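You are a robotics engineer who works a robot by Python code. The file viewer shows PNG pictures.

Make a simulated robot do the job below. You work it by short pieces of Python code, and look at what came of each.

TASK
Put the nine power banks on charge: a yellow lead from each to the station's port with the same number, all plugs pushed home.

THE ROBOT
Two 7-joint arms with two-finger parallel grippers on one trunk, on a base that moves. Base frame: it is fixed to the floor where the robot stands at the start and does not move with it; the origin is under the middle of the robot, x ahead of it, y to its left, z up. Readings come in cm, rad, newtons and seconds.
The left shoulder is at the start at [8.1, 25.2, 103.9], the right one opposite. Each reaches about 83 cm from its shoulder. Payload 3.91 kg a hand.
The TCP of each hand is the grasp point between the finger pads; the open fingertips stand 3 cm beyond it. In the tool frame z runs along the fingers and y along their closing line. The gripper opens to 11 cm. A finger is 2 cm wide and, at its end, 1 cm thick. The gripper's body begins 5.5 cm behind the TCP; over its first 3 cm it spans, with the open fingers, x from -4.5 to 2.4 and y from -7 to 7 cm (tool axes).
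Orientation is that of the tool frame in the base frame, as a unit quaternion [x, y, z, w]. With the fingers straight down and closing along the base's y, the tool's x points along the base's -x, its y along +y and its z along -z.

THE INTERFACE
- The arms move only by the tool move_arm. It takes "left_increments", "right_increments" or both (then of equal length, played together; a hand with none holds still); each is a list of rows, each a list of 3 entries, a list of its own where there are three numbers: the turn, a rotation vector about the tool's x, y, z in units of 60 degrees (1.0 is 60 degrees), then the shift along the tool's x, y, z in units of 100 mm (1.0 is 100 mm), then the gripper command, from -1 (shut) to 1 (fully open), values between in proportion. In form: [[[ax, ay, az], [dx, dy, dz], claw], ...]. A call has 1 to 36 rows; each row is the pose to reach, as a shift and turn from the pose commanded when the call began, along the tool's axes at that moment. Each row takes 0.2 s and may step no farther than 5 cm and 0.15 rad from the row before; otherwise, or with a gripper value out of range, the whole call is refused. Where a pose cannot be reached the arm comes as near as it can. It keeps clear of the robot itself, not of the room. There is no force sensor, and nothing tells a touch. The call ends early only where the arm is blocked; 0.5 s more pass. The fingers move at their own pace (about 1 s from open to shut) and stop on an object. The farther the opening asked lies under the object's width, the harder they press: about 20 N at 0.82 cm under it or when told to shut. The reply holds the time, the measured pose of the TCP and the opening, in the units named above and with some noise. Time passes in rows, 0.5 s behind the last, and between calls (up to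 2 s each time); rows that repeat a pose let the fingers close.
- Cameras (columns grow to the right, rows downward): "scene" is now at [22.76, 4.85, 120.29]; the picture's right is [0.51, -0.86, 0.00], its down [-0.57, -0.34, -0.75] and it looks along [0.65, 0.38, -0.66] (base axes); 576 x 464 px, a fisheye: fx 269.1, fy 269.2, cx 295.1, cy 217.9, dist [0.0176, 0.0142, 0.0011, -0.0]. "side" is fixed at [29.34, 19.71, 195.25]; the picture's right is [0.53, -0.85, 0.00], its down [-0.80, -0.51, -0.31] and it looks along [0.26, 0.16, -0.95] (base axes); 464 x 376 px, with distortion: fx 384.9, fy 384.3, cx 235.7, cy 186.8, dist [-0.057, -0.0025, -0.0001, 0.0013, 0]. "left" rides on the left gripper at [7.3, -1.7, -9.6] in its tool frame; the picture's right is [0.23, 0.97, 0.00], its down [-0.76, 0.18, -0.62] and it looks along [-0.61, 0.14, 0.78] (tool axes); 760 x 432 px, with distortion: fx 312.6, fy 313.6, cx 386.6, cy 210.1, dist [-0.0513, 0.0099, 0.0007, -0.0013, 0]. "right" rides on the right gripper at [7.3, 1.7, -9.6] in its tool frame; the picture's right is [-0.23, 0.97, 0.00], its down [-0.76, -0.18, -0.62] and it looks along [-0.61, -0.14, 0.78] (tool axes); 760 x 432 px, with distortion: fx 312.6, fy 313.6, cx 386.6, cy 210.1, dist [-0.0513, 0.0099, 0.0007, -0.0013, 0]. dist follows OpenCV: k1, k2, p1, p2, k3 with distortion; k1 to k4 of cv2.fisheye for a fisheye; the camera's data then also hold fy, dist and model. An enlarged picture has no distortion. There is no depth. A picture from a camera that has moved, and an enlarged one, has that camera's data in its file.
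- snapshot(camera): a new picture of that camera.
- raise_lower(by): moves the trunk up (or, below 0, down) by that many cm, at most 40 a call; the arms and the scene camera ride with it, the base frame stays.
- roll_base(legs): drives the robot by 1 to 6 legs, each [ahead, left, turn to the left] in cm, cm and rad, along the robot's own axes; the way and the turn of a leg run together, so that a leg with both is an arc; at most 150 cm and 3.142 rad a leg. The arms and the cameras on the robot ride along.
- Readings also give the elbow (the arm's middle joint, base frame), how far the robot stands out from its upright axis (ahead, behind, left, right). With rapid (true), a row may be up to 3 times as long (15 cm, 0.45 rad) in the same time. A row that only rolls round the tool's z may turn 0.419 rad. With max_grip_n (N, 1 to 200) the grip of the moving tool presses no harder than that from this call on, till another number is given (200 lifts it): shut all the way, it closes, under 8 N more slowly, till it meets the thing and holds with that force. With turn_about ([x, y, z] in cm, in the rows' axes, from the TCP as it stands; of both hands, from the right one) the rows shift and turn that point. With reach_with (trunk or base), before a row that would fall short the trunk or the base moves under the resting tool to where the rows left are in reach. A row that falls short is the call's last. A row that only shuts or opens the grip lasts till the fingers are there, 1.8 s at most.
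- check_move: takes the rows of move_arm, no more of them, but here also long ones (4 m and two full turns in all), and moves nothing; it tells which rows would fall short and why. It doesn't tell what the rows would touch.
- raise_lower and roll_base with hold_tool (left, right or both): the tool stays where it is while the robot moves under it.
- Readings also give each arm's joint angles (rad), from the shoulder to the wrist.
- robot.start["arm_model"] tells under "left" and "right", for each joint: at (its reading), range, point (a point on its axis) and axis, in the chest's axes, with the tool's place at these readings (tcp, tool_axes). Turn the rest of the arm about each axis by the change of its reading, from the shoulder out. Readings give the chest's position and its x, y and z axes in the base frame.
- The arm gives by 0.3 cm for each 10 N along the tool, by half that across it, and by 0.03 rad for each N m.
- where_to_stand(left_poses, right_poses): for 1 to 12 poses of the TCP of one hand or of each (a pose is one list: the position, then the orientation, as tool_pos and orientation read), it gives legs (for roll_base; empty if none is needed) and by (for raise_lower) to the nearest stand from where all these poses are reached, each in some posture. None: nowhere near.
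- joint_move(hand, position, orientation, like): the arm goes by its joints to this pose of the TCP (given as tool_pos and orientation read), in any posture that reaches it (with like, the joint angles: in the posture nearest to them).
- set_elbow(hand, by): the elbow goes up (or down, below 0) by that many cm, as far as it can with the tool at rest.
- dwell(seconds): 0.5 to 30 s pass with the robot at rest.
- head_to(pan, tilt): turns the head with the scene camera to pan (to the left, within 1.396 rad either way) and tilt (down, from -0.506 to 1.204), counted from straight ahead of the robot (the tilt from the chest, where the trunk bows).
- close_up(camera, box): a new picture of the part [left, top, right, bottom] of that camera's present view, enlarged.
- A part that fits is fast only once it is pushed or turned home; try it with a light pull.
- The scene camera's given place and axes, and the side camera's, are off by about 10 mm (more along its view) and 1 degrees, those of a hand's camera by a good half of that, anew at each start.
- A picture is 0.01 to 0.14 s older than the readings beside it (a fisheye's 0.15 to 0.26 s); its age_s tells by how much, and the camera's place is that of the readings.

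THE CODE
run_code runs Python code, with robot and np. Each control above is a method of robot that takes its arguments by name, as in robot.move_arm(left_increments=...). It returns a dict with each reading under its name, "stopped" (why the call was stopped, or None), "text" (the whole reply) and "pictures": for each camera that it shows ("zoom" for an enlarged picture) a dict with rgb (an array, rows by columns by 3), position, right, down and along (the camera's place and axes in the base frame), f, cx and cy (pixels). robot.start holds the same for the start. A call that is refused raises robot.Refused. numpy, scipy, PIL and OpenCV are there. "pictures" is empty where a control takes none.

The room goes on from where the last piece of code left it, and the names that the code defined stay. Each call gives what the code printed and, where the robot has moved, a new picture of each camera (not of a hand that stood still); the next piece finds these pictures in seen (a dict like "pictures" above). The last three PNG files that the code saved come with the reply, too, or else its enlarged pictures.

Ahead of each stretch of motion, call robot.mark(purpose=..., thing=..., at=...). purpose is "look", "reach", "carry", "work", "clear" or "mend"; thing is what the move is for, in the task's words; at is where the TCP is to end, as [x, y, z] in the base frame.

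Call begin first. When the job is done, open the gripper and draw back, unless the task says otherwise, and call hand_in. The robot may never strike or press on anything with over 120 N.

Request:
begin()

```text
The code runs in /workdir/runs/start0.
time_s: 0.0
left_tool_pos: [52.67, 28.56, 91.87]
left_orientation: [0.001, 1.0, -0.001, 0.0]
left_width: 11.01
left_joint angles: [1.854, 0.813, -0.934, 1.77, 1.435, -2.011, 0.859]
left_elbow: [32.24, 47.99, 98.18]
right_tool_pos: [53.55, -26.76, 91.35]
right_orientation: [-0.001, 1.0, 0.0, 0.001]
right_width: 10.99
right_joint angles: [1.852, 0.759, -0.942, 1.738, 1.407, -2.011, 0.874]
right_elbow: [33.15, -46.2, 97.82]
trunk travel left (down, up): [-30.0, 21.4]
robot x, y, heading: [-0.05, 0.25, 0.0]
stands out: [58.7, 31.6, 55.8, 54.4]
chest position: [6.41, -0.01, 104.98]
chest axes: [[0.8328, 0.0, -0.5536], [0.0, 1.0, 0.0], [0.5536, 0.0, 0.8328]]
head pan, tilt: [0.532, 0.723]
at 0 s; pictures: scene, right, left, side
```

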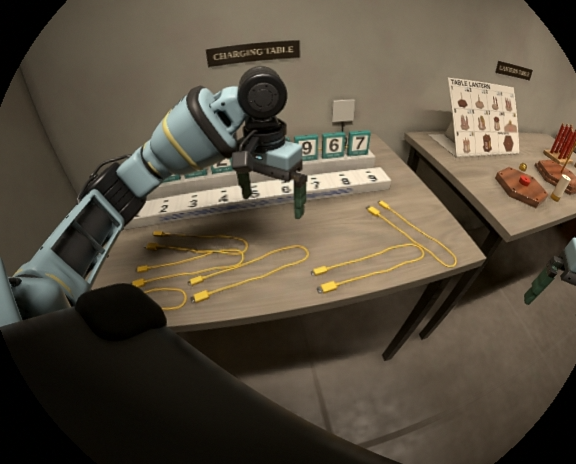

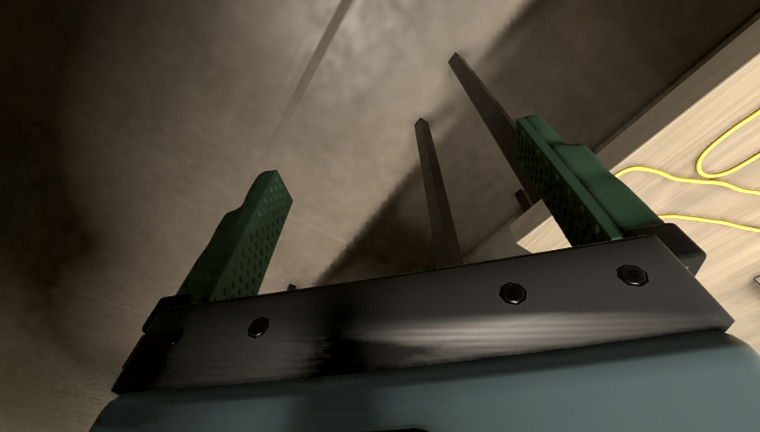

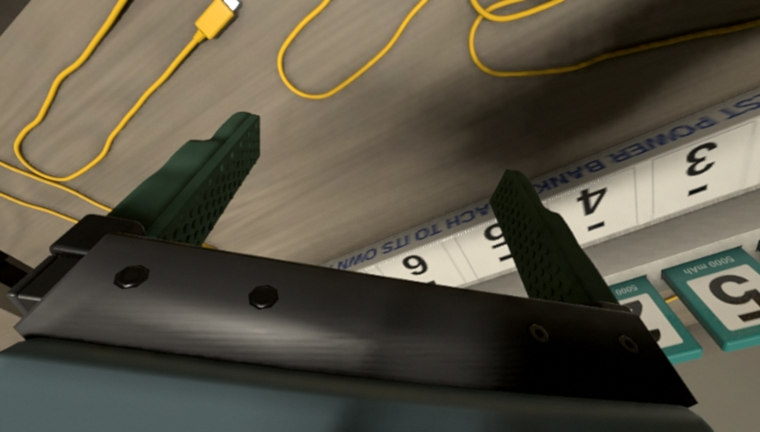

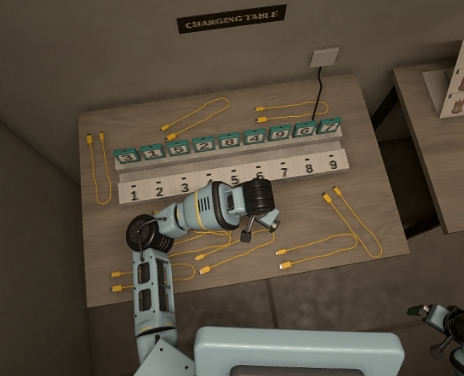

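```python
import numpy as np, cv2
from PIL import Image
print(robot.start.keys())
for k,v in robot.start['pictures'].items():
    print(k,{a:(b if a!='rgb' else b.shape) for a,b in v.items()})
print(robot.start['arm_model'])
r1=robot.close_up(camera='side',box=[70,60,250,210])
r2=robot.close_up(camera='side',box=[230,60,410,210])
r3=robot.close_up(camera='side',box=[240,170,420,310])
print({a:(b if a!='rgb' else b.shape) for a,b in r1['pictures']['zoom'].items()})
```

```text
dict_keys(['stopped', 'text', 'time_s', 'left_tool_pos', 'left_orientation', 'left_width', 'left_joint angles', 'left_elbow', 'right_tool_pos', 'right_orientation', 'right_width', 'right_joint angles', 'right_elbow', 'trunk travel left (down, up)', 'robot x, y, heading', 'stands out', 'chest position', 'chest axes', 'head pan, tilt', 'pictures', 'arm_model'])
scene {'position': array([ 22.76,   4.85, 120.29]), 'right': array([ 0.507 , -0.8619,  0.    ]), 'down': array([-0.5699, -0.3352, -0.7502]), 'along': array([ 0.6467,  0.3804, -0.6612]), 'f': 269.1, 'cx': 295.1, 'cy': 217.9, 'fy': 269.2, 'dist': array([ 0.0176,  0.0142,  0.0011, -0.    ]), 'model': 'fisheye', 'age_s': 0.188, 'rgb': (464, 576, 3)}
right {'position': array([ 46.23, -24.98, 101.07]), 'right': array([ 2.280e-01,  9.737e-01, -7.000e-04]), 'down': array([ 0.7625, -0.1781,  0.6219]), 'along': array([ 0.6054, -0.1423, -0.7831]), 'f': 312.6, 'cx': 386.6, 'cy': 210.1, 'fy': 313.6, 'dist': array([-0.0513,  0.0099,  0.0007, -0.0013,  0.    ]), 'model': 'radial', 'age_s': 0.074, 'rgb': (432, 760, 3)}
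left {'position': array([ 45.37,  26.89, 101.55]), 'right': array([-2.264e-01,  9.740e-01,  3.000e-04]), 'down': array([0.762 , 0.1769, 0.623 ]), 'along': array([ 0.6068,  0.1413, -0.7822]), 'f': 312.6, 'cx': 386.6, 'cy': 210.1, 'fy': 313.6, 'dist': array([-0.0513,  0.0099,  0.0007, -0.0013,  0.    ]), 'model': 'radial', 'age_s': 0.075, 'rgb': (432, 760, 3)}
side {'position': array([ 29.34,  19.71, 195.25]), 'right': array([ 0.5346, -0.8451,  0.    ]), 'down': array([-0.8045, -0.5089, -0.3063]), 'along': array([ 0.2588,  0.1637, -0.9519]), 'f': 384.9, 'cx': 235.7, 'cy': 186.8, 'fy': 384.3, 'dist': array([-0.057 , -0.0025, -0.0001,  0.0013,  0.    ]), 'model': 'radial', 'age_s': 0.077, 'rgb': (376, 464, 3)}
{'left': {'at': [1.85406, 0.81385, -0.93445, 1.77011, 1.43414, -2.0101, 0.8594], 'range': [[-1.15192, 2.96706], [-0.40143, 2.56563], [-2.56563, 2.56563], [0.03491, 2.51327], [-2.86234, 2.86234], [-2.00713, 2.00713], [-3.00197, 3.00197]], 'point': [[2.0, 18.2, 0.0], [2.0, 25.2, 0.0], [8.58, 32.46, 1.92], [25.13, 47.73, 8.59], [29.83, 42.81, 16.29], [35.19, 28.49, 30.52], [38.24, 28.49, 25.94]], 'axis': [[0.0, -1.0, 0.0], [-0.2795, 0.0, 0.9601], [-0.6594, -0.7269, -0.192], [0.6395, -0.4081, -0.6515], [-0.2568, 0.6854, -0.6814], [-0.6307, -0.653, -0.4192], [-0.5536, 0.0, 0.8328]], 'slides': [False, False, False, False, False, False, False], 'tcp': [45.71, 28.49, 14.7], 'tool_axes': [[-0.8328, -0.0002, -0.5536], [-0.0001, 1.0, -0.0001], [0.5536, 0.0, -0.8328]]}, 'right': {'at': [1.85249, 0.75869, -0.94178, 1.73887, 1.40586, -2.0101, 0.87389], 'range': [[-1.15192, 2.96706], [-0.40143, 2.56563], [-2.56563, 2.56563], [0.03491, 2.51327], [-2.86234, 2.86234], [-2.00713, 2.00713], [-3.00197, 3.00197]], 'point': [[2.0, -18.2, 0.0], [2.0, -25.2, 0.0], [8.96, -32.07, 2.01], [26.31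, -46.33, 8.87], [31.01, -41.26, 16.47], [36.21, -26.76, 30.59], [39.25, -26.76, 26.01]], 'axis': [[0.0, -1.0, 0.0], [0.2779, 0.0, -0.9606], [0.6972, -0.688, 0.2017], [-0.6135, -0.427, 0.6643], [0.249, 0.6937, 0.6759], [0.6385, -0.6423, 0.424], [0.5532, 0.0, -0.833]], 'slides': [False, False, False, False, False, False, False], 'tcp': [46.72, -26.76, 14.77], 'tool_axes': [[-0.833, 0.0007, -0.5532], [0.0005, 1.0, 0.0004], [0.5532, 0.0, -0.833]]}}
{'position': array([ 29.34,  19.71, 195.25]), 'right': array([ 0.5346, -0.8451,  0.    ]), 'down': array([-0.8045, -0.5089, -0.3063]), 'along': array([ 0.2588,  0.1637, -0.9519]), 'f': 956.8, 'cx': 424.1, 'cy': 321.6, 'age_s': 0.077, 'rgb': (380, 464, 3)}
at 0 s; pictures: 002_zoom.png, 003_zoom.png, 004_zoom.png
```

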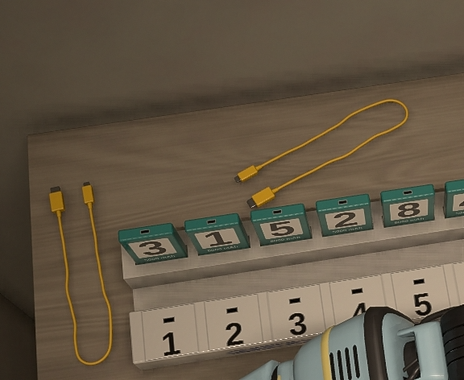

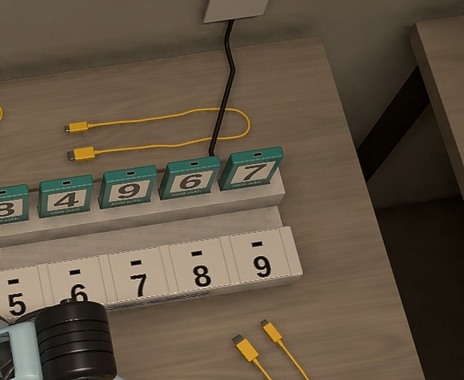

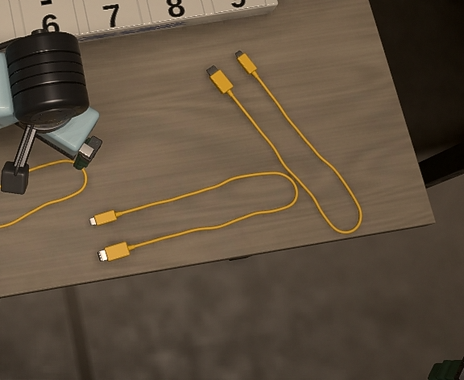

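```python
def zoom(cam,box,name=None,scale=2):
    r=robot.close_up(camera=cam,box=box)
    p=r['pictures']['zoom']
    if name:
        im=Image.fromarray(p['rgb']); im=im.resize((int(im.width*scale),int(im.height*scale)),Image.BICUBIC); im.save(name)
    return p
z1=zoom('scene',[280,125,400,215],'a.png')
z2=zoom('scene',[110,190,250,320],'b.png')
z3=zoom('scene',[290,190,470,310],'c.png')
```

```text
at 0 s; pictures: a.png, b.png, c.png
```

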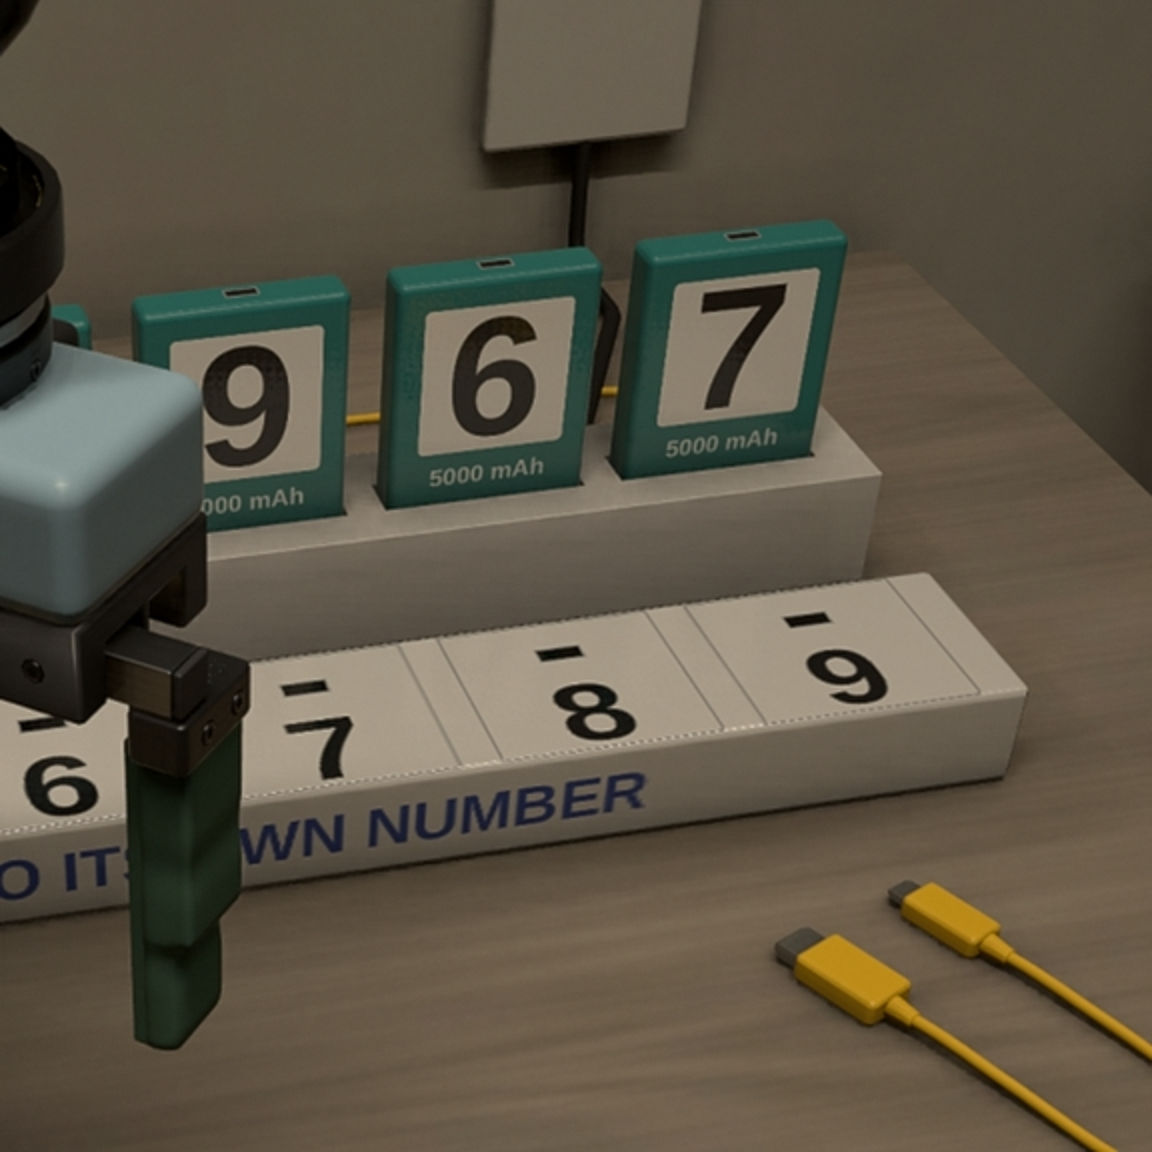

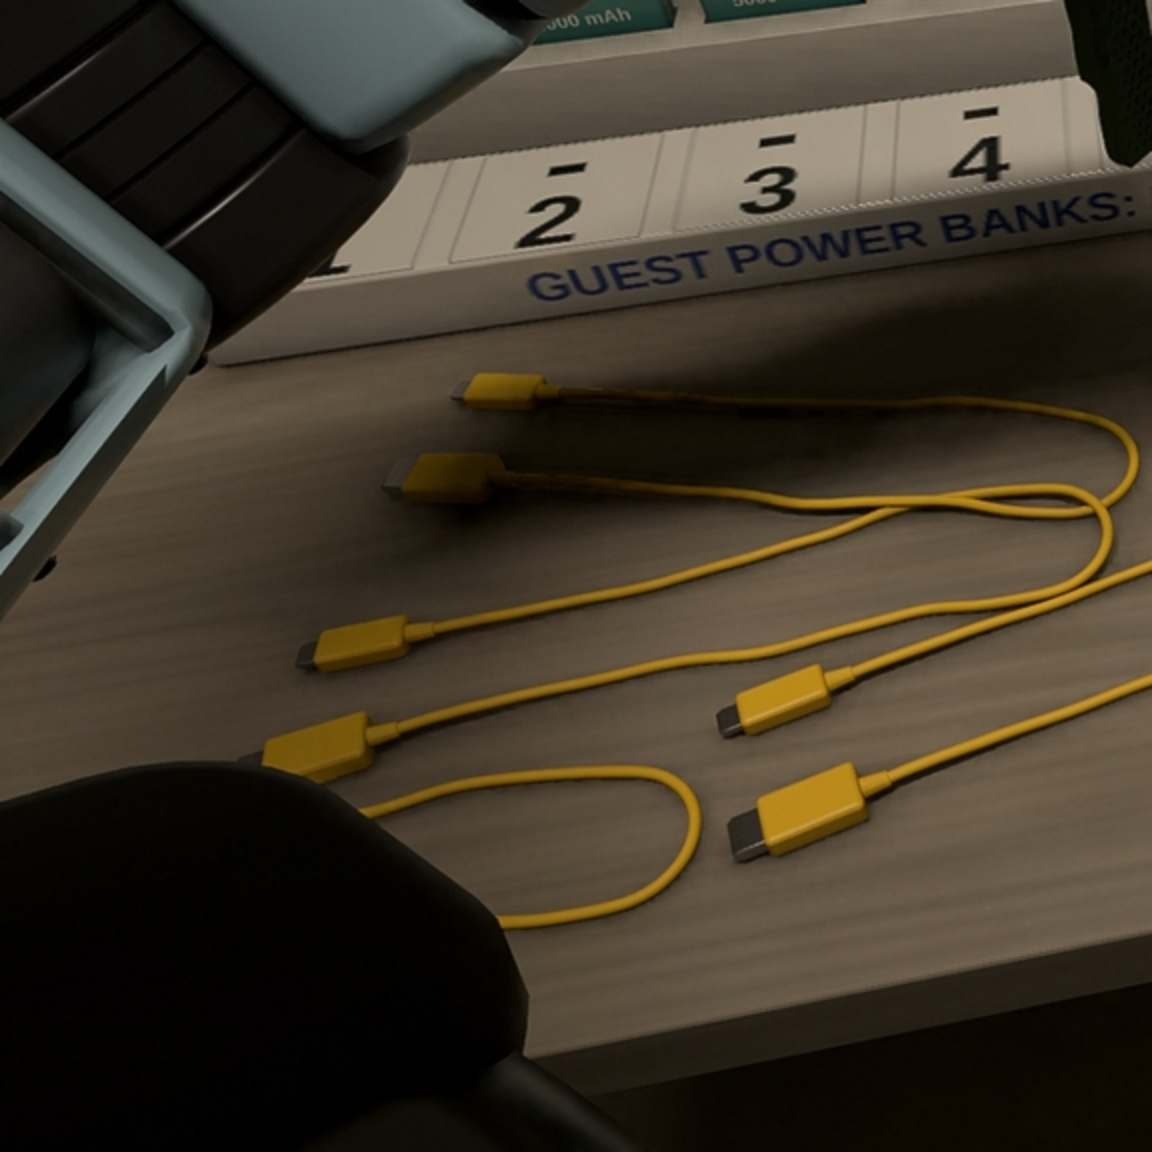

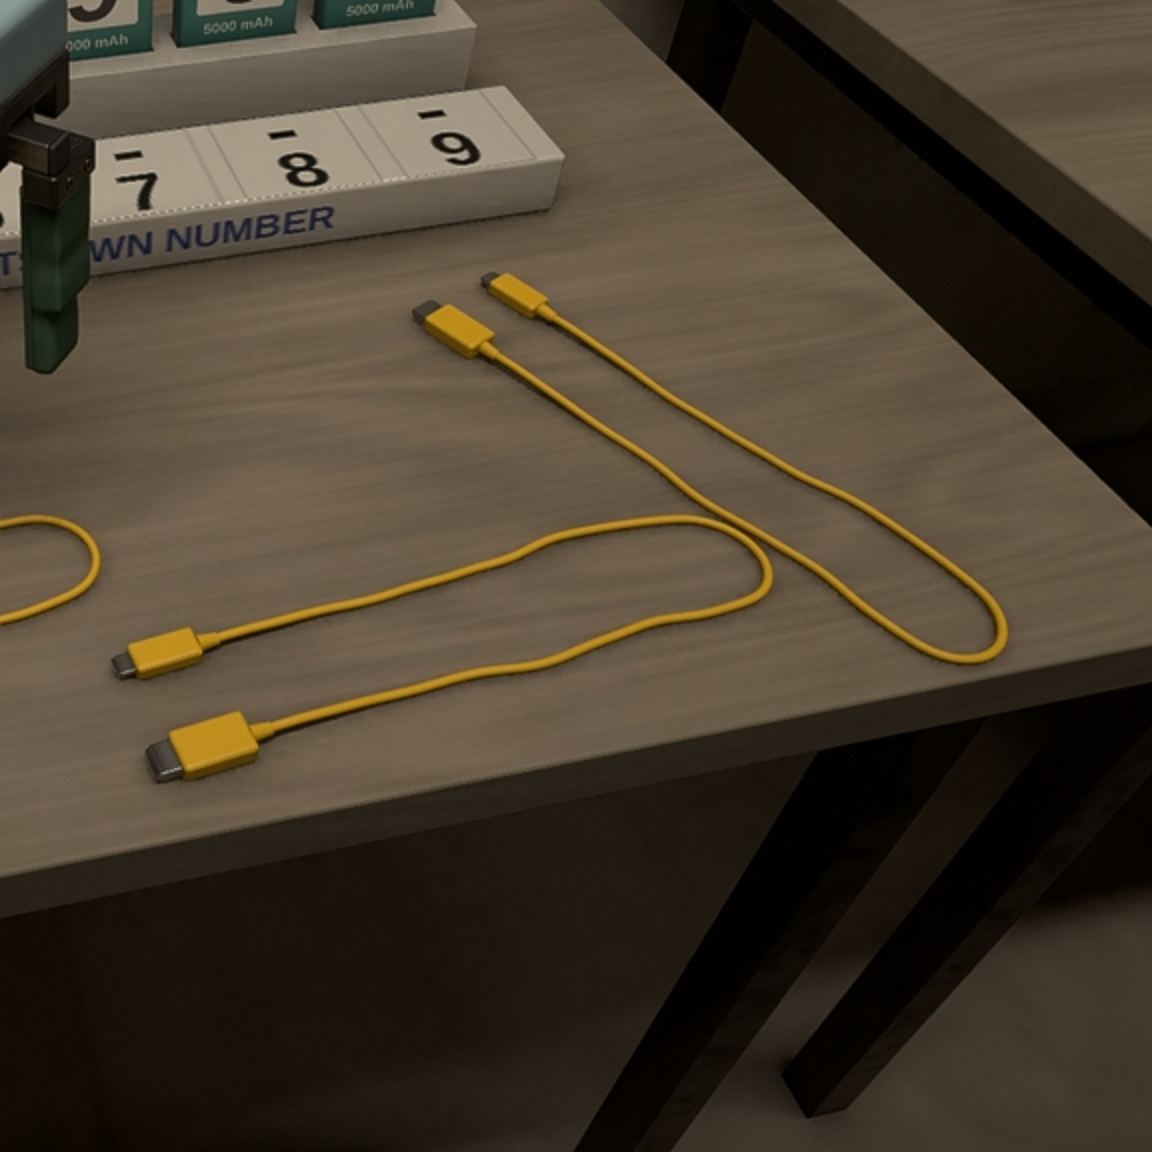

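```python
from scipy.spatial.transform import Rotation as Rot
from scipy.optimize import least_squares
def camR(p): return np.array([p['right'],p['down'],p['along']]).T
def ray(p,uv):
    uv=np.array(uv,float).reshape(-1,1,2)
    K=np.array([[p['f'],0,p['cx']],[0,p.get('fy',p['f']),p['cy']],[0,0,1]])
    if 'dist' in p and p.get('model')=='fisheye': n=cv2.fisheye.undistortPoints(uv,K,np.array(p['dist']))
    elif 'dist' in p: n=cv2.undistortPoints(uv,K,np.array(p['dist']))
    else: n=cv2.undistortPoints(uv,K,None)
    n=n.reshape(-1,2); d=np.c_[n,np.ones(len(n))]@camR(p).T
    return d/np.linalg.norm(d,axis=1,keepdims=True)
def proj(p,X):
    X=np.array(X,float).reshape(-1,3); Xc=(X-p['position'])@camR(p)
    K=np.array([[p['f'],0,p['cx']],[0,p.get('fy',p['f']),p['cy']],[0,0,1]])
    if 'dist' in p and p.get('model')=='fisheye': return cv2.fisheye.projectPoints(Xc.reshape(-1,1,3),np.zeros(3),np.zeros(3),K,np.array(p['dist']))[0].reshape(-1,2)
    return cv2.projectPoints(Xc,np.zeros(3),np.zeros(3),K,np.array(p['dist']) if 'dist' in p else None)[0].reshape(-1,2)
def onz(p,uv,z):
    d=ray(p,uv); return p['position']+d*((z-p['position'][2])/d[:,2:3])
def tri(obs):
    A=np.zeros((3,3));b=np.zeros(3)
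    for p,uv in obs:
        d=ray(p,uv)[0];M=np.eye(3)-np.outer(d,d);A+=M;b+=M@p['position']
    X=np.linalg.solve(A,b)
    return X,[np.linalg.norm(np.cross(X-p['position'],ray(p,uv)[0])) for p,uv in obs]
for z in (z1,z2,z3): print({a:(b if a!='rgb' else b.shape) for a,b in z.items()})
s1=zoom('side',[270,100,370,190],'a.png')
s2=zoom('side',[80,115,180,215],'b.png')
s3=zoom('side',[95,200,255,310],'c.png')
for z in (s1,s2,s3): print({a:(b if a!='rgb' else b.shape) for a,b in z.items()})
```

```text
{'position': array([ 22.76,   4.85, 120.29]), 'right': array([ 0.507 , -0.8619,  0.    ]), 'down': array([-0.5699, -0.3352, -0.7502]), 'along': array([ 0.6467,  0.3804, -0.6612]), 'f': 1188.0, 'cx': 69.1, 'cy': 518.5, 'age_s': 0.188, 'rgb': (576, 576, 3)}
{'position': array([ 22.76,   4.85, 120.29]), 'right': array([ 0.507 , -0.8619,  0.    ]), 'down': array([-0.5699, -0.3352, -0.7502]), 'along': array([ 0.6467,  0.3804, -0.6612]), 'f': 841.1, 'cx': 718.6, 'cy': 141.0, 'age_s': 0.188, 'rgb': (576, 576, 3)}
{'position': array([ 22.76,   4.85, 120.29]), 'right': array([ 0.507 , -0.8619,  0.    ]), 'down': array([-0.5699, -0.3352, -0.7502]), 'along': array([ 0.6467,  0.3804, -0.6612]), 'f': 717.1, 'cx': 13.8, 'cy': 183.0, 'age_s': 0.188, 'rgb': (576, 576, 3)}
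{'position': array([ 29.34,  19.71, 195.25]), 'right': array([ 0.5346, -0.8451,  0.    ]), 'down': array([-0.8045, -0.5089, -0.3063]), 'along': array([ 0.2588,  0.1637, -0.9519]), 'f': 1608.9, 'cx': -122.9, 'cy': 366.5, 'age_s': 0.077, 'rgb': (380, 464, 3)}
{'position': array([ 29.34,  19.71, 195.25]), 'right': array([ 0.5346, -0.8451,  0.    ]), 'down': array([-0.8045, -0.5089, -0.3063]), 'along': array([ 0.2588,  0.1637, -0.9519]), 'f': 1443.2, 'cx': 632.5, 'cy': 272.9, 'age_s': 0.077, 'rgb': (380, 464, 3)}
{'position': array([ 29.34,  19.71, 195.25]), 'right': array([ 0.5346, -0.8451,  0.    ]), 'down': array([-0.8045, -0.5089, -0.3063]), 'along': array([ 0.2588,  0.1637, -0.9519]), 'f': 1100.4, 'cx': 408.6, 'cy': -7.9, 'age_s': 0.077, 'rgb': (380, 464, 3)}
at 0 s; pictures: a.png, b.png, c.png
```

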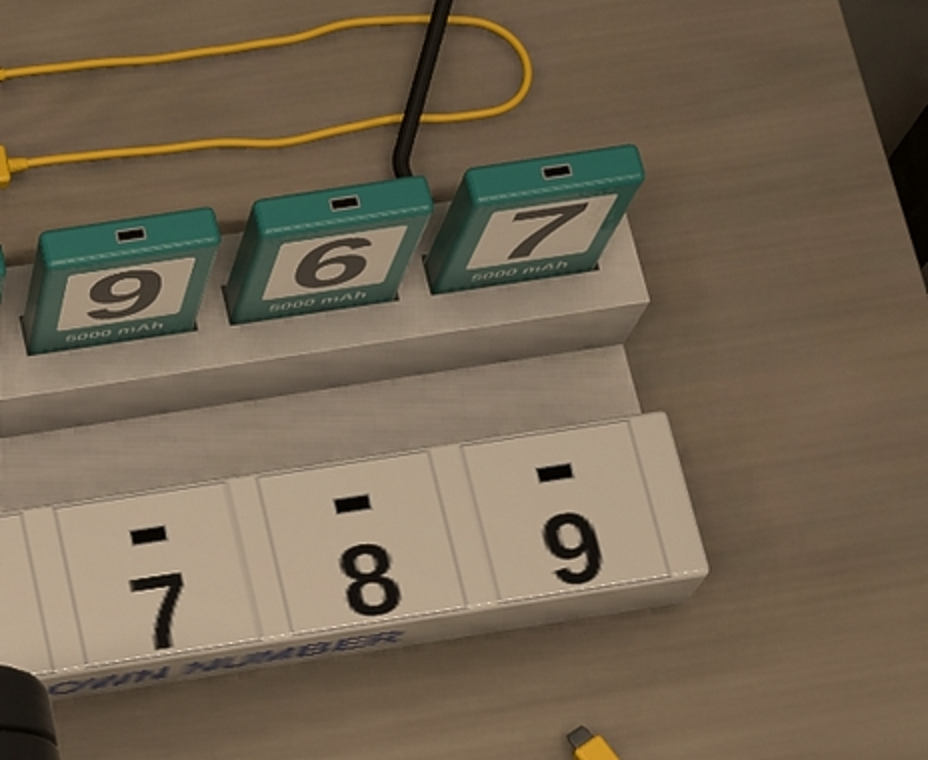

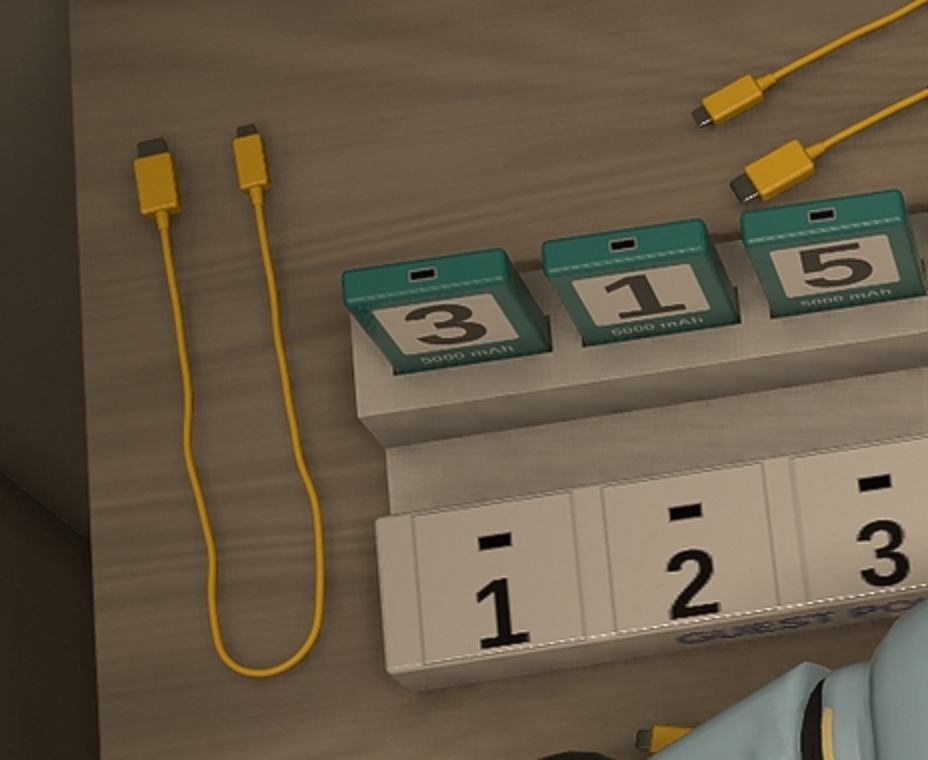

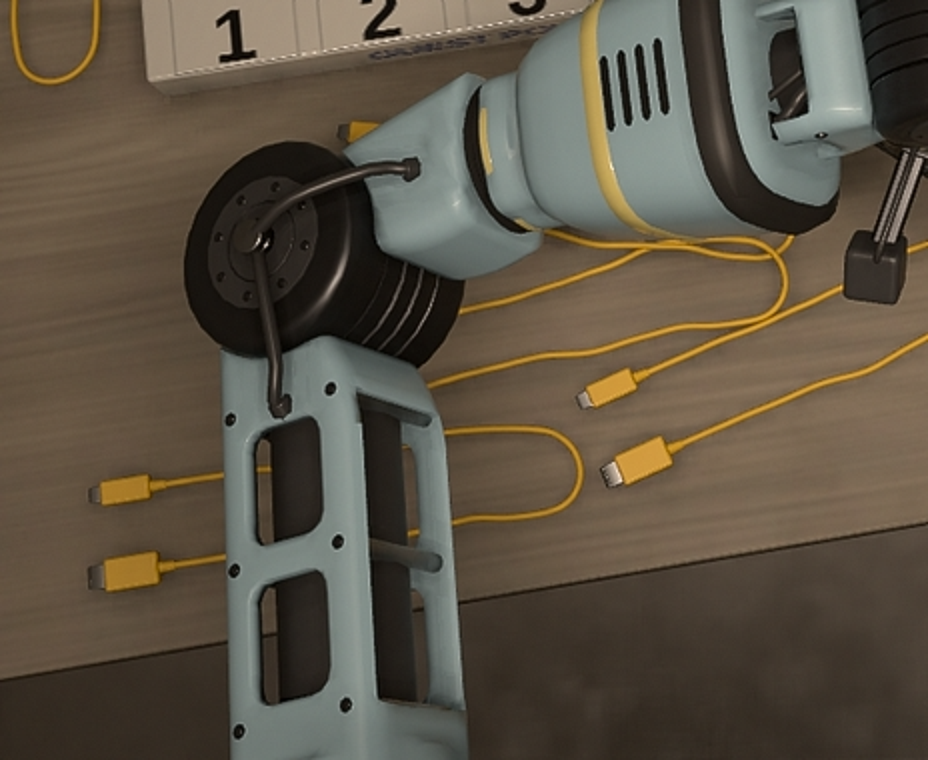

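```python
np.set_printoptions(precision=2,suppress=True,linewidth=160)
h=lambda u,v:(u/2-0.25,v/2-0.25)
P0=robot.start['pictures']
pts={'b7':[(z1,h(742,236)),(s1,h(556,171))],'b6':[(z1,h(495,263)),(s1,h(344,203))],'b9':[(z1,h(241,292)),(s1,h(131,235))],
's9':[(z1,h(807,620)),(s1,h(554,472))],'s8':[(z1,h(560,654)),(s1,h(352,504))],'s7':[(z1,h(305,689)),(s1,h(148,535))],
's2':[(z2,h(567,169)),(s2,h(685,513))],'s3':[(z2,h(777,141)),(s2,h(875,483))],
'stFR':[(z1,h(1027,690)),(s1,h(708,572))],'stFRb':[(z1,h(1003,776)),(s1,h(692,595))],'rackFR':[(z1,h(880,472)),(s1,h(649,300))],
'stFLb':[(z2,h(220,365)),(s2,h(411,692))],
'C':[(z2,h(783,697)),(s3,h(612,386))],'A':[(z2,h(812,800)),(s3,h(643,459))],
's3b':[(P0['left'],(697,190)),(s2,h(875,483))],'s3c':[(P0['left'],(697,190)),(z2,h(777,141))],
}
for k,o in pts.items():
    X,e=tri(o); print(k,X,np.array(e))
zt=75
print(onz(P0['side'],[(78,113),(356,74),(410,252),(87,306)],zt))
```

```text
b7 [90.94 24.4  91.48] [0.2 0.2]
b6 [85.94 30.19 91.23] [0.26 0.26]
b9 [80.96 36.02 90.92] [0.32 0.32]
s9 [84.6  18.84 83.39] [0.3 0.3]
s8 [79.61 24.57 83.08] [0.38 0.38]
s7 [74.68 30.39 82.7 ] [0.46 0.46]
s2 [49.48 60.36 80.65] [0.82 0.82]
s3 [54.63 54.25 81.06] [0.74 0.74]
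stFR [84.  12.2 83.5] [0.22 0.22]
stFRb [84.35 12.15 80.37] [0.15 0.15]
rackFR [92.06 19.17 84.66] [0.23 0.23]
stFLb [37.61 67.03 76.6 ] [0.97 0.97]
C [37.33 36.72 78.25] [0.87 0.87]
A [35.1  33.15 78.7 ] [0.94 0.94]
s3b [53.45 54.49 81.71] [0.4 0.4]
s3c [51.17 47.75 86.25] [0.24 0.24]
[[ 55.38 102.43  75.  ]
 [122.33  26.41  75.  ]
 [ 73.1  -17.53  75.  ]
 [  5.86  58.17  75.  ]]
at 0 s; pictures: none, as the robot has not moved
```

```python
def corr(p,c):
    q=dict(p); R=Rot.from_rotvec(c[3:6]).as_matrix()
    q['position']=p['position']+c[:3]
    for k in('right','down','along'): q[k]=R@p[k]
    return q
def T2B(t,g):
    t=np.array(t,float).reshape(-1,3);c,s=np.cos(g[2]),np.sin(g[2])
    return np.c_[g[0]+c*t[:,0]-s*t[:,1],g[1]+s*t[:,0]+c*t[:,1],t[:,2]]
def B2T(b,g):
    b=np.array(b,float).reshape(-1,3);c,s=np.cos(g[2]),np.sin(g[2]);x=b[:,0]-g[0];y=b[:,1]-g[1]
    return np.c_[c*x+s*y,-s*x+c*y,b[:,2]]
L0=P0['left']
obsS=[('sc',z1,9,h(807,620)),('sc',z1,8,h(560,654)),('sc',z1,7,h(305,689)),('sc',z2,2,h(567,169)),('sc',z2,3,h(777,141)),('sc',z2,4,h(981,113)),
('si',s1,9,h(554,472)),('si',s1,8,h(352,504)),('si',s1,7,h(148,535)),('si',s2,1,h(494,541)),('si',s2,2,h(685,513)),('si',s2,3,h(875,483)),
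('l',L0,3,(697,190)),('l',L0,4,(596,226))]
obsB=[('sc',z1,9,h(742,236)),('sc',z1,8,h(495,263)),('sc',z1,7,h(241,292)),('si',s1,9,h(556,171)),('si',s1,8,h(344,203)),('si',s1,7,h(131,235)),('si',s2,1,h(423,274)),('si',s2,2,h(622,244)),('si',s2,3,h(821,215))]
obsF=[([('sc',z1,h(1003,776)),('si',s1,h(692,595))],0),([('sc',z2,h(220,365)),('si',s2,h(411,692))],0),
([('sc',z2,h(783,697)),('si',s3,h(612,386))],0.7),([('sc',z2,h(812,800)),('si',s3,h(643,459))],0.9)]
ci={'sc':0,'si':1,'l':2}
def res(x):
    g=x[:3];zt,zs,zb,ub,pit=x[3:8];C=x[8:26].reshape(3,6);F=x[26:].reshape(-1,2);r=[]
    for c,p,i,uv in obsS: r+=list((proj(corr(p,C[ci[c]]),T2B([0,(5-i)*pit,zs],g))[0]-uv)/0.7)
    for c,p,i,uv in obsB: r+=list((proj(corr(p,C[ci[c]]),T2B([ub,(5-i)*pit,zb],g))[0]-uv)/0.7)
    for (o,dz),f in zip(obsF,F):
        for c,p,uv in o: r+=list((proj(corr(p,C[ci[c]]),[f[0],f[1],zt+dz])[0]-uv)/1.5)
    for k,s in enumerate((1,1,.55)): r+=list(C[k,:3]/(0.8*s))+list(C[k,3:]/(0.012*s))
    return np.array(r)
x0=np.r_[64,42,.7,79,82,91,8,7.8,np.zeros(18),84,12,37,67,37,36,35,33]
so=least_squares(res,x0);x=so.x;print(x[:8],x[2]*100,x[8:26].reshape(3,6)*[1,1,1,57,57,57],so.cost)
print(np.sqrt(np.diag(np.linalg.inv(so.jac.T@so.jac)))[:8])
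G=x[:3].copy();ZT=x[3];CC=x[8:26].reshape(3,6).copy()
sd=corr(P0['side'],CC[1])
print('table',B2T(onz(sd,[(78,113),(356,74),(410,252),(87,306)],ZT),G))
print('robot',B2T([0,0,0],G))
def TT(p,c,uv,z): return B2T(onz(corr(p,CC[c]),uv,z),G)
print('L far left A',TT(s2,1,[h(152,145),h(160,212)],ZT+.8),'C',TT(s2,1,[h(246,128),h(254,189)],ZT+.7))
print('back left A',TT(s2,1,[h(737,190),h(808,155)],ZT+.8),'C',TT(s2,1,[h(697,118),h(757,87)],ZT+.7))
Z2=r2['pictures']['zoom'];Z3=r3['pictures']['zoom'];Z1=r1['pictures']['zoom']
print('back right A',TT(Z2,1,[(68,155),(95,152)],ZT+.8),'C',TT(Z2,1,[(64,128),(87,126)],ZT+.7),'bend',TT(Z2,1,[(250,122)],ZT))
print('mains',TT(Z2,1,[(211,150),(232,70)],ZT+2))
print('front R2 A',TT(Z3,1,[(210,68),(227,91)],ZT+.8),'C',TT(Z3,1,[(239,52),(253,71)],ZT+.7))
print('front R1 A',TT(Z3,1,[(98,257),(128,249)],ZT+.8),'C',TT(Z3,1,[(91,222),(115,215)],ZT+.7))
print('front M A',TT(s3,1,[h(603,477),h(670,450)],ZT+.8),'C',TT(s3,1,[h(579,401),h(635,378)],ZT+.7))
print('front L A',TT(s3,1,[h(89,577),h(159,568)],ZT+.8),'C',TT(s3,1,[h(89,494),h(150,487)],ZT+.7))
print('front L2 A',TT(z2,0,[h(243,765),h(368,728)],ZT+.8),'C',TT(z2,0,[h(300,655),h(407,628)],ZT+.7))
print('front L3 A',TT(z2,0,[h(388,475),h(495,470)],ZT+.8),'C',TT(z2,0,[h(457,388),h(540,386)],ZT+.7))
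print('station',TT(s2,1,[h(376,518),h(387,669)],x[4]),TT(s1,1,[h(665,412),h(708,572)],x[4]),'rack',TT(s1,1,[h(649,300),h(627,215)],x[4]+1.4))
print('bank',TT(s1,1,[h(467,171),h(637,146),h(641,175)],x[5]))
```

```text
[63.97 42.66  0.74 78.29 81.71 90.28  8.34  7.85] 73.59140216204868 [[-1.02 -0.3   0.86  0.73  1.25  0.1 ]
 [-0.12  0.14 -0.51 -0.17 -0.05  0.47]
 [ 0.34  0.05 -0.1  -0.06 -0.11 -0.1 ]] 8.690018388202358
[0.51 0.51 0.01 0.63 0.6  0.55 0.1  0.08]
table [[ 30.77  49.07  78.29]
 [ 30.39 -48.98  78.29]
 [-33.54 -49.09  78.29]
 [-33.44  48.98  78.29]]
robot [[-76.05  11.32   0.  ]]
L far left A [[21.71 45.36 79.09]
 [18.42 45.16 79.09]] C [[21.92 41.26 78.99]
 [18.91 41.09 78.99]]
back left A [[15.4  20.21 79.09]
 [16.57 16.95 79.09]] C [[19.2  21.59 78.99]
 [20.28 18.81 78.99]]
back right A [[ 17.6  -10.35  79.09]
 [ 17.46 -14.01  79.09]] C [[ 21.75 -10.55  78.99]
 [ 21.55 -13.69  78.99]] bend [[ 18.94 -35.95  78.29]]
mains [[ 14.65 -29.1   80.29]
 [ 26.12 -34.68  80.29]]
front R2 A [[-10.95 -26.71  79.09]
 [-14.18 -28.1   79.09]] C [[ -9.47 -30.8   78.99]
 [-12.17 -31.92  78.99]]
front R1 A [[-31.34  -8.45  79.09]
 [-31.01 -12.1   79.09]] C [[-27.2   -8.44  78.99]
 [-26.86 -11.41  78.99]]
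front M A [[-28.98  15.28  79.09]
 [-28.19  11.68  79.09]] C [[-24.93  16.    78.99]
 [-24.22  12.96  78.99]]
front L A [[-29.68  41.68  79.09]
 [-29.81  38.14  79.09]] C [[-25.53  41.45  78.99]
 [-25.69  38.33  78.99]]
front L2 A [[-23.65  29.39  79.09]
 [-23.11  26.14  79.09]] C [[-19.78  28.95  78.99]
 [-19.42  25.95  78.99]]
front L3 A [[-12.6   28.1   79.09]
 [-13.16  24.56  79.09]] C [[-8.6  26.78 78.99]
 [-9.16 23.87 78.99]]
station [[ 1.8  36.16 81.71]
 [-4.73 36.17 81.71]] [[  1.75 -36.18  81.71]
 [ -4.85 -36.16  81.71]] rack [[  5.82 -36.2   83.11]
 [  9.45 -36.25  83.11]]
bank [[  8.85 -28.23  90.28]
 [  8.84 -34.55  90.28]
 [  7.68 -34.4   90.28]]
at 0 s; pictures: none, as the robot has not moved
```

```python
import time, os
print(os.cpu_count())
sc=corr(P0['scene'],CC[0])
def dirT(p,uv):
    o=B2T(p['position'],G)[0]; e=B2T(p['position']+ray(p,uv)[0],G)[0]; return o,e-o
for p,uv in((sd,(0,132)),(sd,(60,176)),(sc,(22,80)),(sc,(60,165))):
    o,d=dirT(p,uv); print(o,d,'v at u=33',o[1]+d[1]*(33-o[0])/d[0])
print('wall socket',B2T(tri([(sd,(324,57)),(sc,(343,110))])[0],G),'sign',B2T(tri([(sd,(178,19)),(sc,(207,50))])[0],G))
def Rz(a): return Rot.from_rotvec([0,0,a]).as_matrix()
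def toolR(d,n,a):
    d=np.array(d,float);n=np.array(n,float);z=np.sin(a)*d-np.cos(a)*n;x=np.sin(a)*n+np.cos(a)*d
    return np.array([x,np.cross(z,x),z]).T
def poseB(pT,RT): return list(T2B(pT,G)[0])+list(Rot.from_matrix(Rz(G[2])@RT).as_quat())
a=np.radians(48)
def pickT(u,v,ang,a=a):
    R=toolR([np.cos(ang),np.sin(ang),0],[0,0,1],a); return np.array([u,v,ZT+0.8])-2.6*R[:,2],R
def insT(u,v,z,a=a):
    R=toolR([0,0,-1],[-1,0,0],a); return np.array([u,v,z+1.6])-2.6*R[:,2],R
for nm,ps in dict(bl=[pickT(16,18.6,1.9),pickT(19.7,20.2,1.9),insT(0,23,81.7),insT(8.3,7.8,90.3)],br=[pickT(17.5,-12,1.57),pickT(21.6,-12,1.57)],
   fl=[pickT(-29.7,40,1.57),insT(0,31,81.7),insT(8.3,31,90.3)]).items():
    r=robot.where_to_stand(right_poses=[poseB(*p) for p in ps]); print(nm,r['text'])
zz=zoom('side',[180,290,464,376],'a.png')
zz=zoom('scene',[0,60,130,260],'b.png',1)
```

```text
2
[-41.06   6.42 194.74] [ 0.45  0.46 -0.76] v at u=33 81.14125575028757
[-41.06   6.42 194.74] [ 0.37  0.36 -0.86] v at u=33 79.90936302778164
[-56.88   0.1  121.15] [0.76 0.65 0.  ] v at u=33 77.49359800799078
[-56.88   0.1  121.15] [ 0.73  0.62 -0.29] v at u=33 76.87765544170668
wall socket [[ 32.27 -35.36  88.28]] sign [[ 32.77   9.37 113.31]]
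bl legs: [[22.5, 22.5, 0.0], [0.0, 0.0, 1.047]]
by: 0.0
br legs: [[30.0, 15.0, 0.0], [0.0, 0.0, 1.047]]
by: 0.0
fl legs: [[0.0, 22.5, 0.0], [0.0, 0.0, 1.047]]
by: 0.0
at 0 s; pictures: scene, side, a.png, b.png
```

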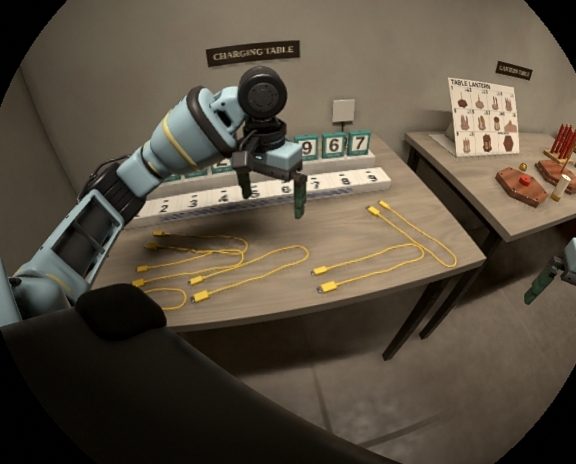

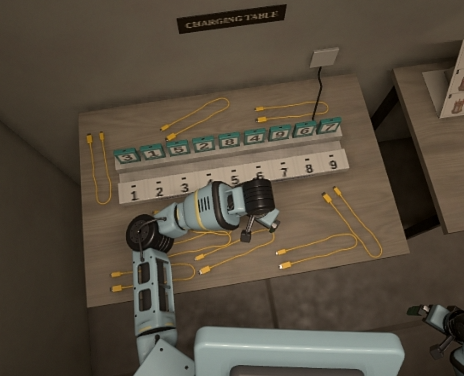

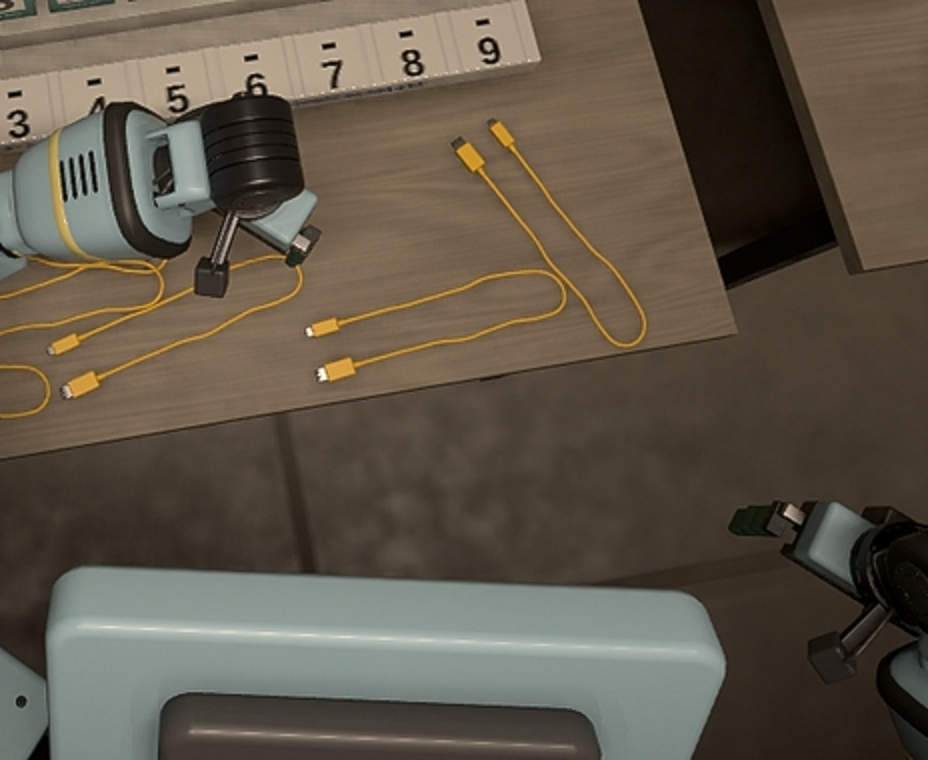

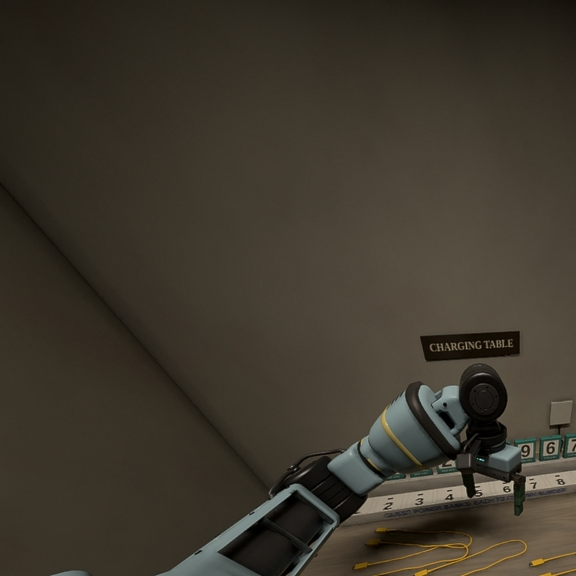

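```python
AM=robot.start['arm_model']
CH0=np.array(robot.start['chest position']);CHR0=np.array(robot.start['chest axes']).T
def rod(ax,t):
    x,y,z=ax;K=np.array([[0,-z,y],[z,0,-x],[-y,x,0]]);return np.eye(3)+np.sin(t)*K+(1-np.cos(t))*K@K
class Arm:
    def __init__(s,m):
        s.q0=np.array(m['at']);s.P=np.array(m['point']);s.A=np.array(m['axis']);s.A/=np.linalg.norm(s.A,axis=1,keepdims=True)
        s.t=np.array(m['tcp']);s.R=Rot.from_matrix(np.array(m['tool_axes']).T).as_matrix();s.lim=np.array(m['range'])
    def fk(s,q):
        R=np.eye(3);t=np.zeros(3);Ps=[];As=[]
        for i in range(7):
            Ps.append(R@s.P[i]+t);As.append(R@s.A[i]);Ri=rod(s.A[i],q[i]-s.q0[i]);t=t+R@(s.P[i]-Ri@s.P[i]);R=R@Ri
        return R@s.t+t,R@s.R,np.array(Ps),np.array(As)
    def ik(s,p,R,q,it=60):
        q=np.array(q,float)
        for k in range(it):
            t,Rt,Ps,As=s.fk(q);e=np.r_[(p-t)/30,Rot.from_matrix(R@Rt.T).as_rotvec()]
            if np.linalg.norm(e)<1e-3:return q,True
            J=np.r_[np.cross(As,t-Ps).T/30,As.T]
            dq=J.T@np.linalg.solve(J@J.T+0.003*np.eye(6),e)
            bl=((q<=s.lim[:,0]+1e-6)&(dq<0))|((q>=s.lim[:,1]-1e-6)&(dq>0))
            if bl.any(): J[:,bl]=0;dq=J.T@np.linalg.solve(J@J.T+0.003*np.eye(6),e)
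            dq*=min(1,.4/np.abs(dq).max());q=np.clip(q+dq,s.lim[:,0],s.lim[:,1])
        return q,False
ARM={k:Arm(AM[k]) for k in('left','right')}
print(CHR0@ARM['right'].fk(robot.start['right_joint angles'])[0]+CH0)
def toChest(pT,RT,st,dz=0):
    Rb=Rz(st[2]);pb=Rb.T@(pT-np.array([st[0],st[1],dz]));return CHR0.T@(pb-CH0),CHR0.T@Rb.T@RT
def fromChest(P,st,dz=0): return (np.atleast_2d(P)@CHR0.T+CH0)@Rz(st[2]).T+np.array([st[0],st[1],dz])
def follow(hand,st,path,q=None,dz=0,show=True):
    A=ARM[hand];q=A.q0.copy() if q is None else q;out=[]
    for nm,(p,R) in path:
        pc,Rc=toChest(p,R,st,dz);t0,R0,_,_=A.fk(q);rv=Rot.from_matrix(Rc@R0.T).as_rotvec()
        for f in np.linspace(0,1,9)[1:]: q,ok=A.ik(t0+(pc-t0)*f,Rot.from_rotvec(rv*f).as_matrix()@R0,q,25)
        Ps=fromChest(A.fk(q)[2],st,dz);out.append(ok)
        if show:print(nm,ok,q,'elb',Ps[3].round(0),'wr',Ps[5].round(0))
    return out
st=(-58,15,0)
follow('right',st,[('M',pickT(-28.6,13.5,1.75)),('s5',insT(0,0,81.7)),('L',pickT(-29.7,40,1.57)),('s1',insT(0,31,81.7)),('L3',pickT(-9,25,1.4)),('b1',insT(8.3,31,90.3)),('R1',pickT(-31,-10,1.57)),('b9',insT(8.3,-31,90.3)),('s9',insT(0,-31,81.7)),('bl',pickT(16,18.6,1.9)),('br',pickT(21.6,-12,1.57))])
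```

```text
[ 53.47 -26.8   91.38]
M True [ 1.14  0.69 -0.91  2.45  1.28 -1.24  2.77] elb [-34. -29.  82.] wr [-26.  -2.  94.]
s5 True [ 1.85  0.7  -1.36  2.1   0.66 -1.53  1.33] elb [-24. -29.  96.] wr [-14.   0.  99.]
L True [ 1.02 -0.22 -1.13  1.95  0.54 -1.46  3.  ] elb [-35.  -0.  75.] wr [-30.  24.  94.]
s1 True [ 1.98 -0.23 -1.52  1.3   0.65 -1.58  1.51] elb [-19.   0.  99.] wr [-14.  31.  99.]
L3 True [ 1.21  0.1  -0.73  1.82  0.91 -1.4   2.77] elb [-29. -11.  78.] wr [-12.   9.  94.]
b1 True [ 2.14 -0.33 -1.39  0.9   0.76 -1.45  1.21] elb [-19.   3. 104.] wr [ -6.  31. 108.]
R1 True [-0.21  1.08  0.56  2.47  1.86 -1.22  2.04] elb [-58. -40.  92.] wr [-31. -26.  94.]
b9 True [-0.2   2.1   0.59  1.61  1.56 -0.63  0.56] elb [-35. -38. 115.] wr [ -6. -31. 108.]
s9 True [-0.14  1.83  0.44  1.93  1.09 -0.64  0.85] elb [-41. -42. 109.] wr [-14. -31.  99.]
bl False [-1.15  2.57  1.49  1.27  2.32 -0.82  1.73] elb [-21. -26.  99.] wr [ 4. -8. 92.]
br False [-1.15  2.57  1.86  0.61  2.14 -1.29  1.56] elb [-21. -26. 100.] wr [ 10. -28.  99.]
at 0 s; pictures: none, as the robot has not moved
```

```python
def rows_for(cur,poses,claws):
    p0,R0=cur;out=[]
    for (p,R),c in zip(poses,claws):
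        out.append([list(Rot.from_matrix(R0.T@R).as_rotvec()/np.radians(60)),list(R0.T@(p-p0)/10),float(c)])
    return out
def curpose(r,hand): return np.array(r[hand+'_tool_pos']),Rot.from_quat(r[hand+'_orientation']).as_matrix()
def emu(pT,RT,st,dz=0):
    Rb=Rz(st[2]);return Rb.T@(pT-np.array([st[0],st[1],dz])),Rb.T@RT
cur=curpose(robot.start,'right')
r=robot.check_move(right_increments=rows_for(cur,[emu(*pickT(-28.6,13.5,1.75),(-62,20,0)),emu(*insT(0,0,81.7),(-62,20,0))],[0,0]))
print(r)
def manifold(hand,pT,RT,st,dz=0,n=40):
    A=ARM[hand];pc,Rc=toChest(pT,RT,st,dz);rng=np.random.default_rng(0);S=[]
    for k in range(n):
        q=A.q0+rng.normal(size=7)*[.9,.5,.9,.4,.8,.6,1.5];q[5]=-abs(q[5])*.6
        q,ok=A.ik(pc,Rc,np.clip(q,A.lim[:,0],A.lim[:,1]),50)
        if ok and q[5]<0.3: S.append(np.r_[fromChest(A.fk(q)[2],st,dz)[3],q])
    S=np.array(S);return S[np.argsort(S[:,2])] if len(S) else S
for st in[(-50,20,0),(-47,10,0)]:
  for dz in(0,10):
    for nm,ps in(('blA',pickT(16,18.6,1.9)),('blC',pickT(19.7,20.2,1.9)),('brC',pickT(21.6,-12,1.57))):
        S=manifold('right',*ps,st,dz,16);print(st,dz,nm,len(S),S[[0,-1]] if len(S) else '')
```

```text
{'stopped': None, 'text': 'every row is in reach', 'every row is in reach': '', 'pictures': {}}
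(-50, 20, 0) 0 blA 0 
(-50, 20, 0) 0 blC 0 
(-50, 20, 0) 0 brC 0 
(-50, 20, 0) 10 blA 0 
(-50, 20, 0) 10 blC 0 
(-50, 20, 0) 10 brC 0 
(-47, 10, 0) 0 blA 12 [[ -7.97  -6.71  94.61   1.78  -0.23  -0.36   0.44   1.09  -1.59   1.63]
 [ -6.3   -8.97 100.32   2.09  -0.11  -2.06   0.45   2.86  -1.26   1.49]]
(-47, 10, 0) 0 blC 0 
(-47, 10, 0) 0 brC 12 [[ -9.02 -24.18  91.99   1.69   0.3   -0.26   0.63   1.22  -1.73   1.62]
 [ -8.18 -28.1  101.74   2.14   0.48  -2.07   0.63   2.86  -1.3    1.4 ]]
(-47, 10, 0) 10 blA 0 
(-47, 10, 0) 10 blC 0 
(-47, 10, 0) 10 brC 0
at 0 s; pictures: scene, side
```

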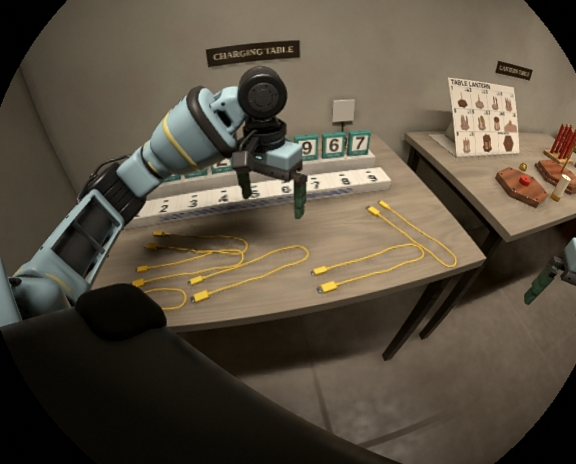

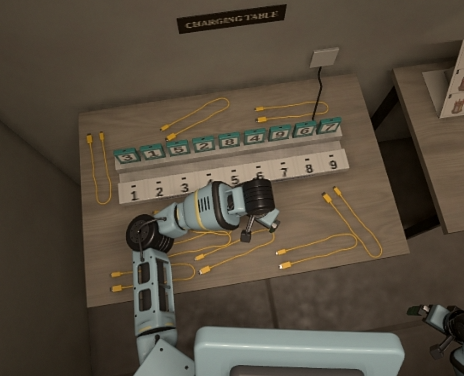

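```python
robot.mark(purpose='look',thing='charging table',at=robot.start['right_tool_pos'])
last=robot.head_to(pan=0.0,tilt=1.0)
print(last['text'])
p=last['pictures'].get('scene') or robot.snapshot(camera='scene')['pictures']['scene']
print({a:(b if a!='rgb' else b.shape) for a,b in p.items()})
Image.fromarray((255*(p['rgb']/255.)**0.6).astype(np.uint8)).resize((1152,928),Image.BICUBIC).save('a.png')
```

```text
time_s: 1.4
left_tool_pos: [52.67, 28.56, 91.87]
left_orientation: [0.001, 1.0, -0.001, 0.0]
left_width: 11.01
left_joint angles: [1.854, 0.813, -0.934, 1.77, 1.435, -2.011, 0.859]
left_elbow: [32.24, 47.99, 98.18]
right_tool_pos: [53.55, -26.77, 91.35]
right_orientation: [-0.001, 1.0, 0.0, 0.001]
right_width: 10.99
right_joint angles: [1.852, 0.759, -0.942, 1.738, 1.407, -2.011, 0.874]
right_elbow: [33.15, -46.2, 97.82]
trunk travel left (down, up): [-30.0, 21.4]
robot x, y, heading: [-0.05, 0.25, 0.0]
stands out: [58.7, 31.6, 55.8, 54.4]
chest position: [6.41, -0.01, 104.98]
chest axes: [[0.8328, 0.0, -0.5536], [0.0, 1.0, 0.0], [0.5536, 0.0, 0.8328]]
head pan, tilt: [-0.002, 1.0]
{'position': array([ 22.34,  -0.01, 117.81]), 'right': array([-0., -1.,  0.]), 'down': array([-0.84,  0.  , -0.54]), 'along': array([ 0.54, -0.  , -0.84]), 'f': 269.1, 'cx': 295.1, 'cy': 217.9, 'fy': 269.2, 'dist': array([ 0.02,  0.01,  0.  , -0.  ]), 'model': 'fisheye', 'age_s': 0.172, 'rgb': (464, 576, 3)}
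at 1 s; pictures: scene, side, a.png
```

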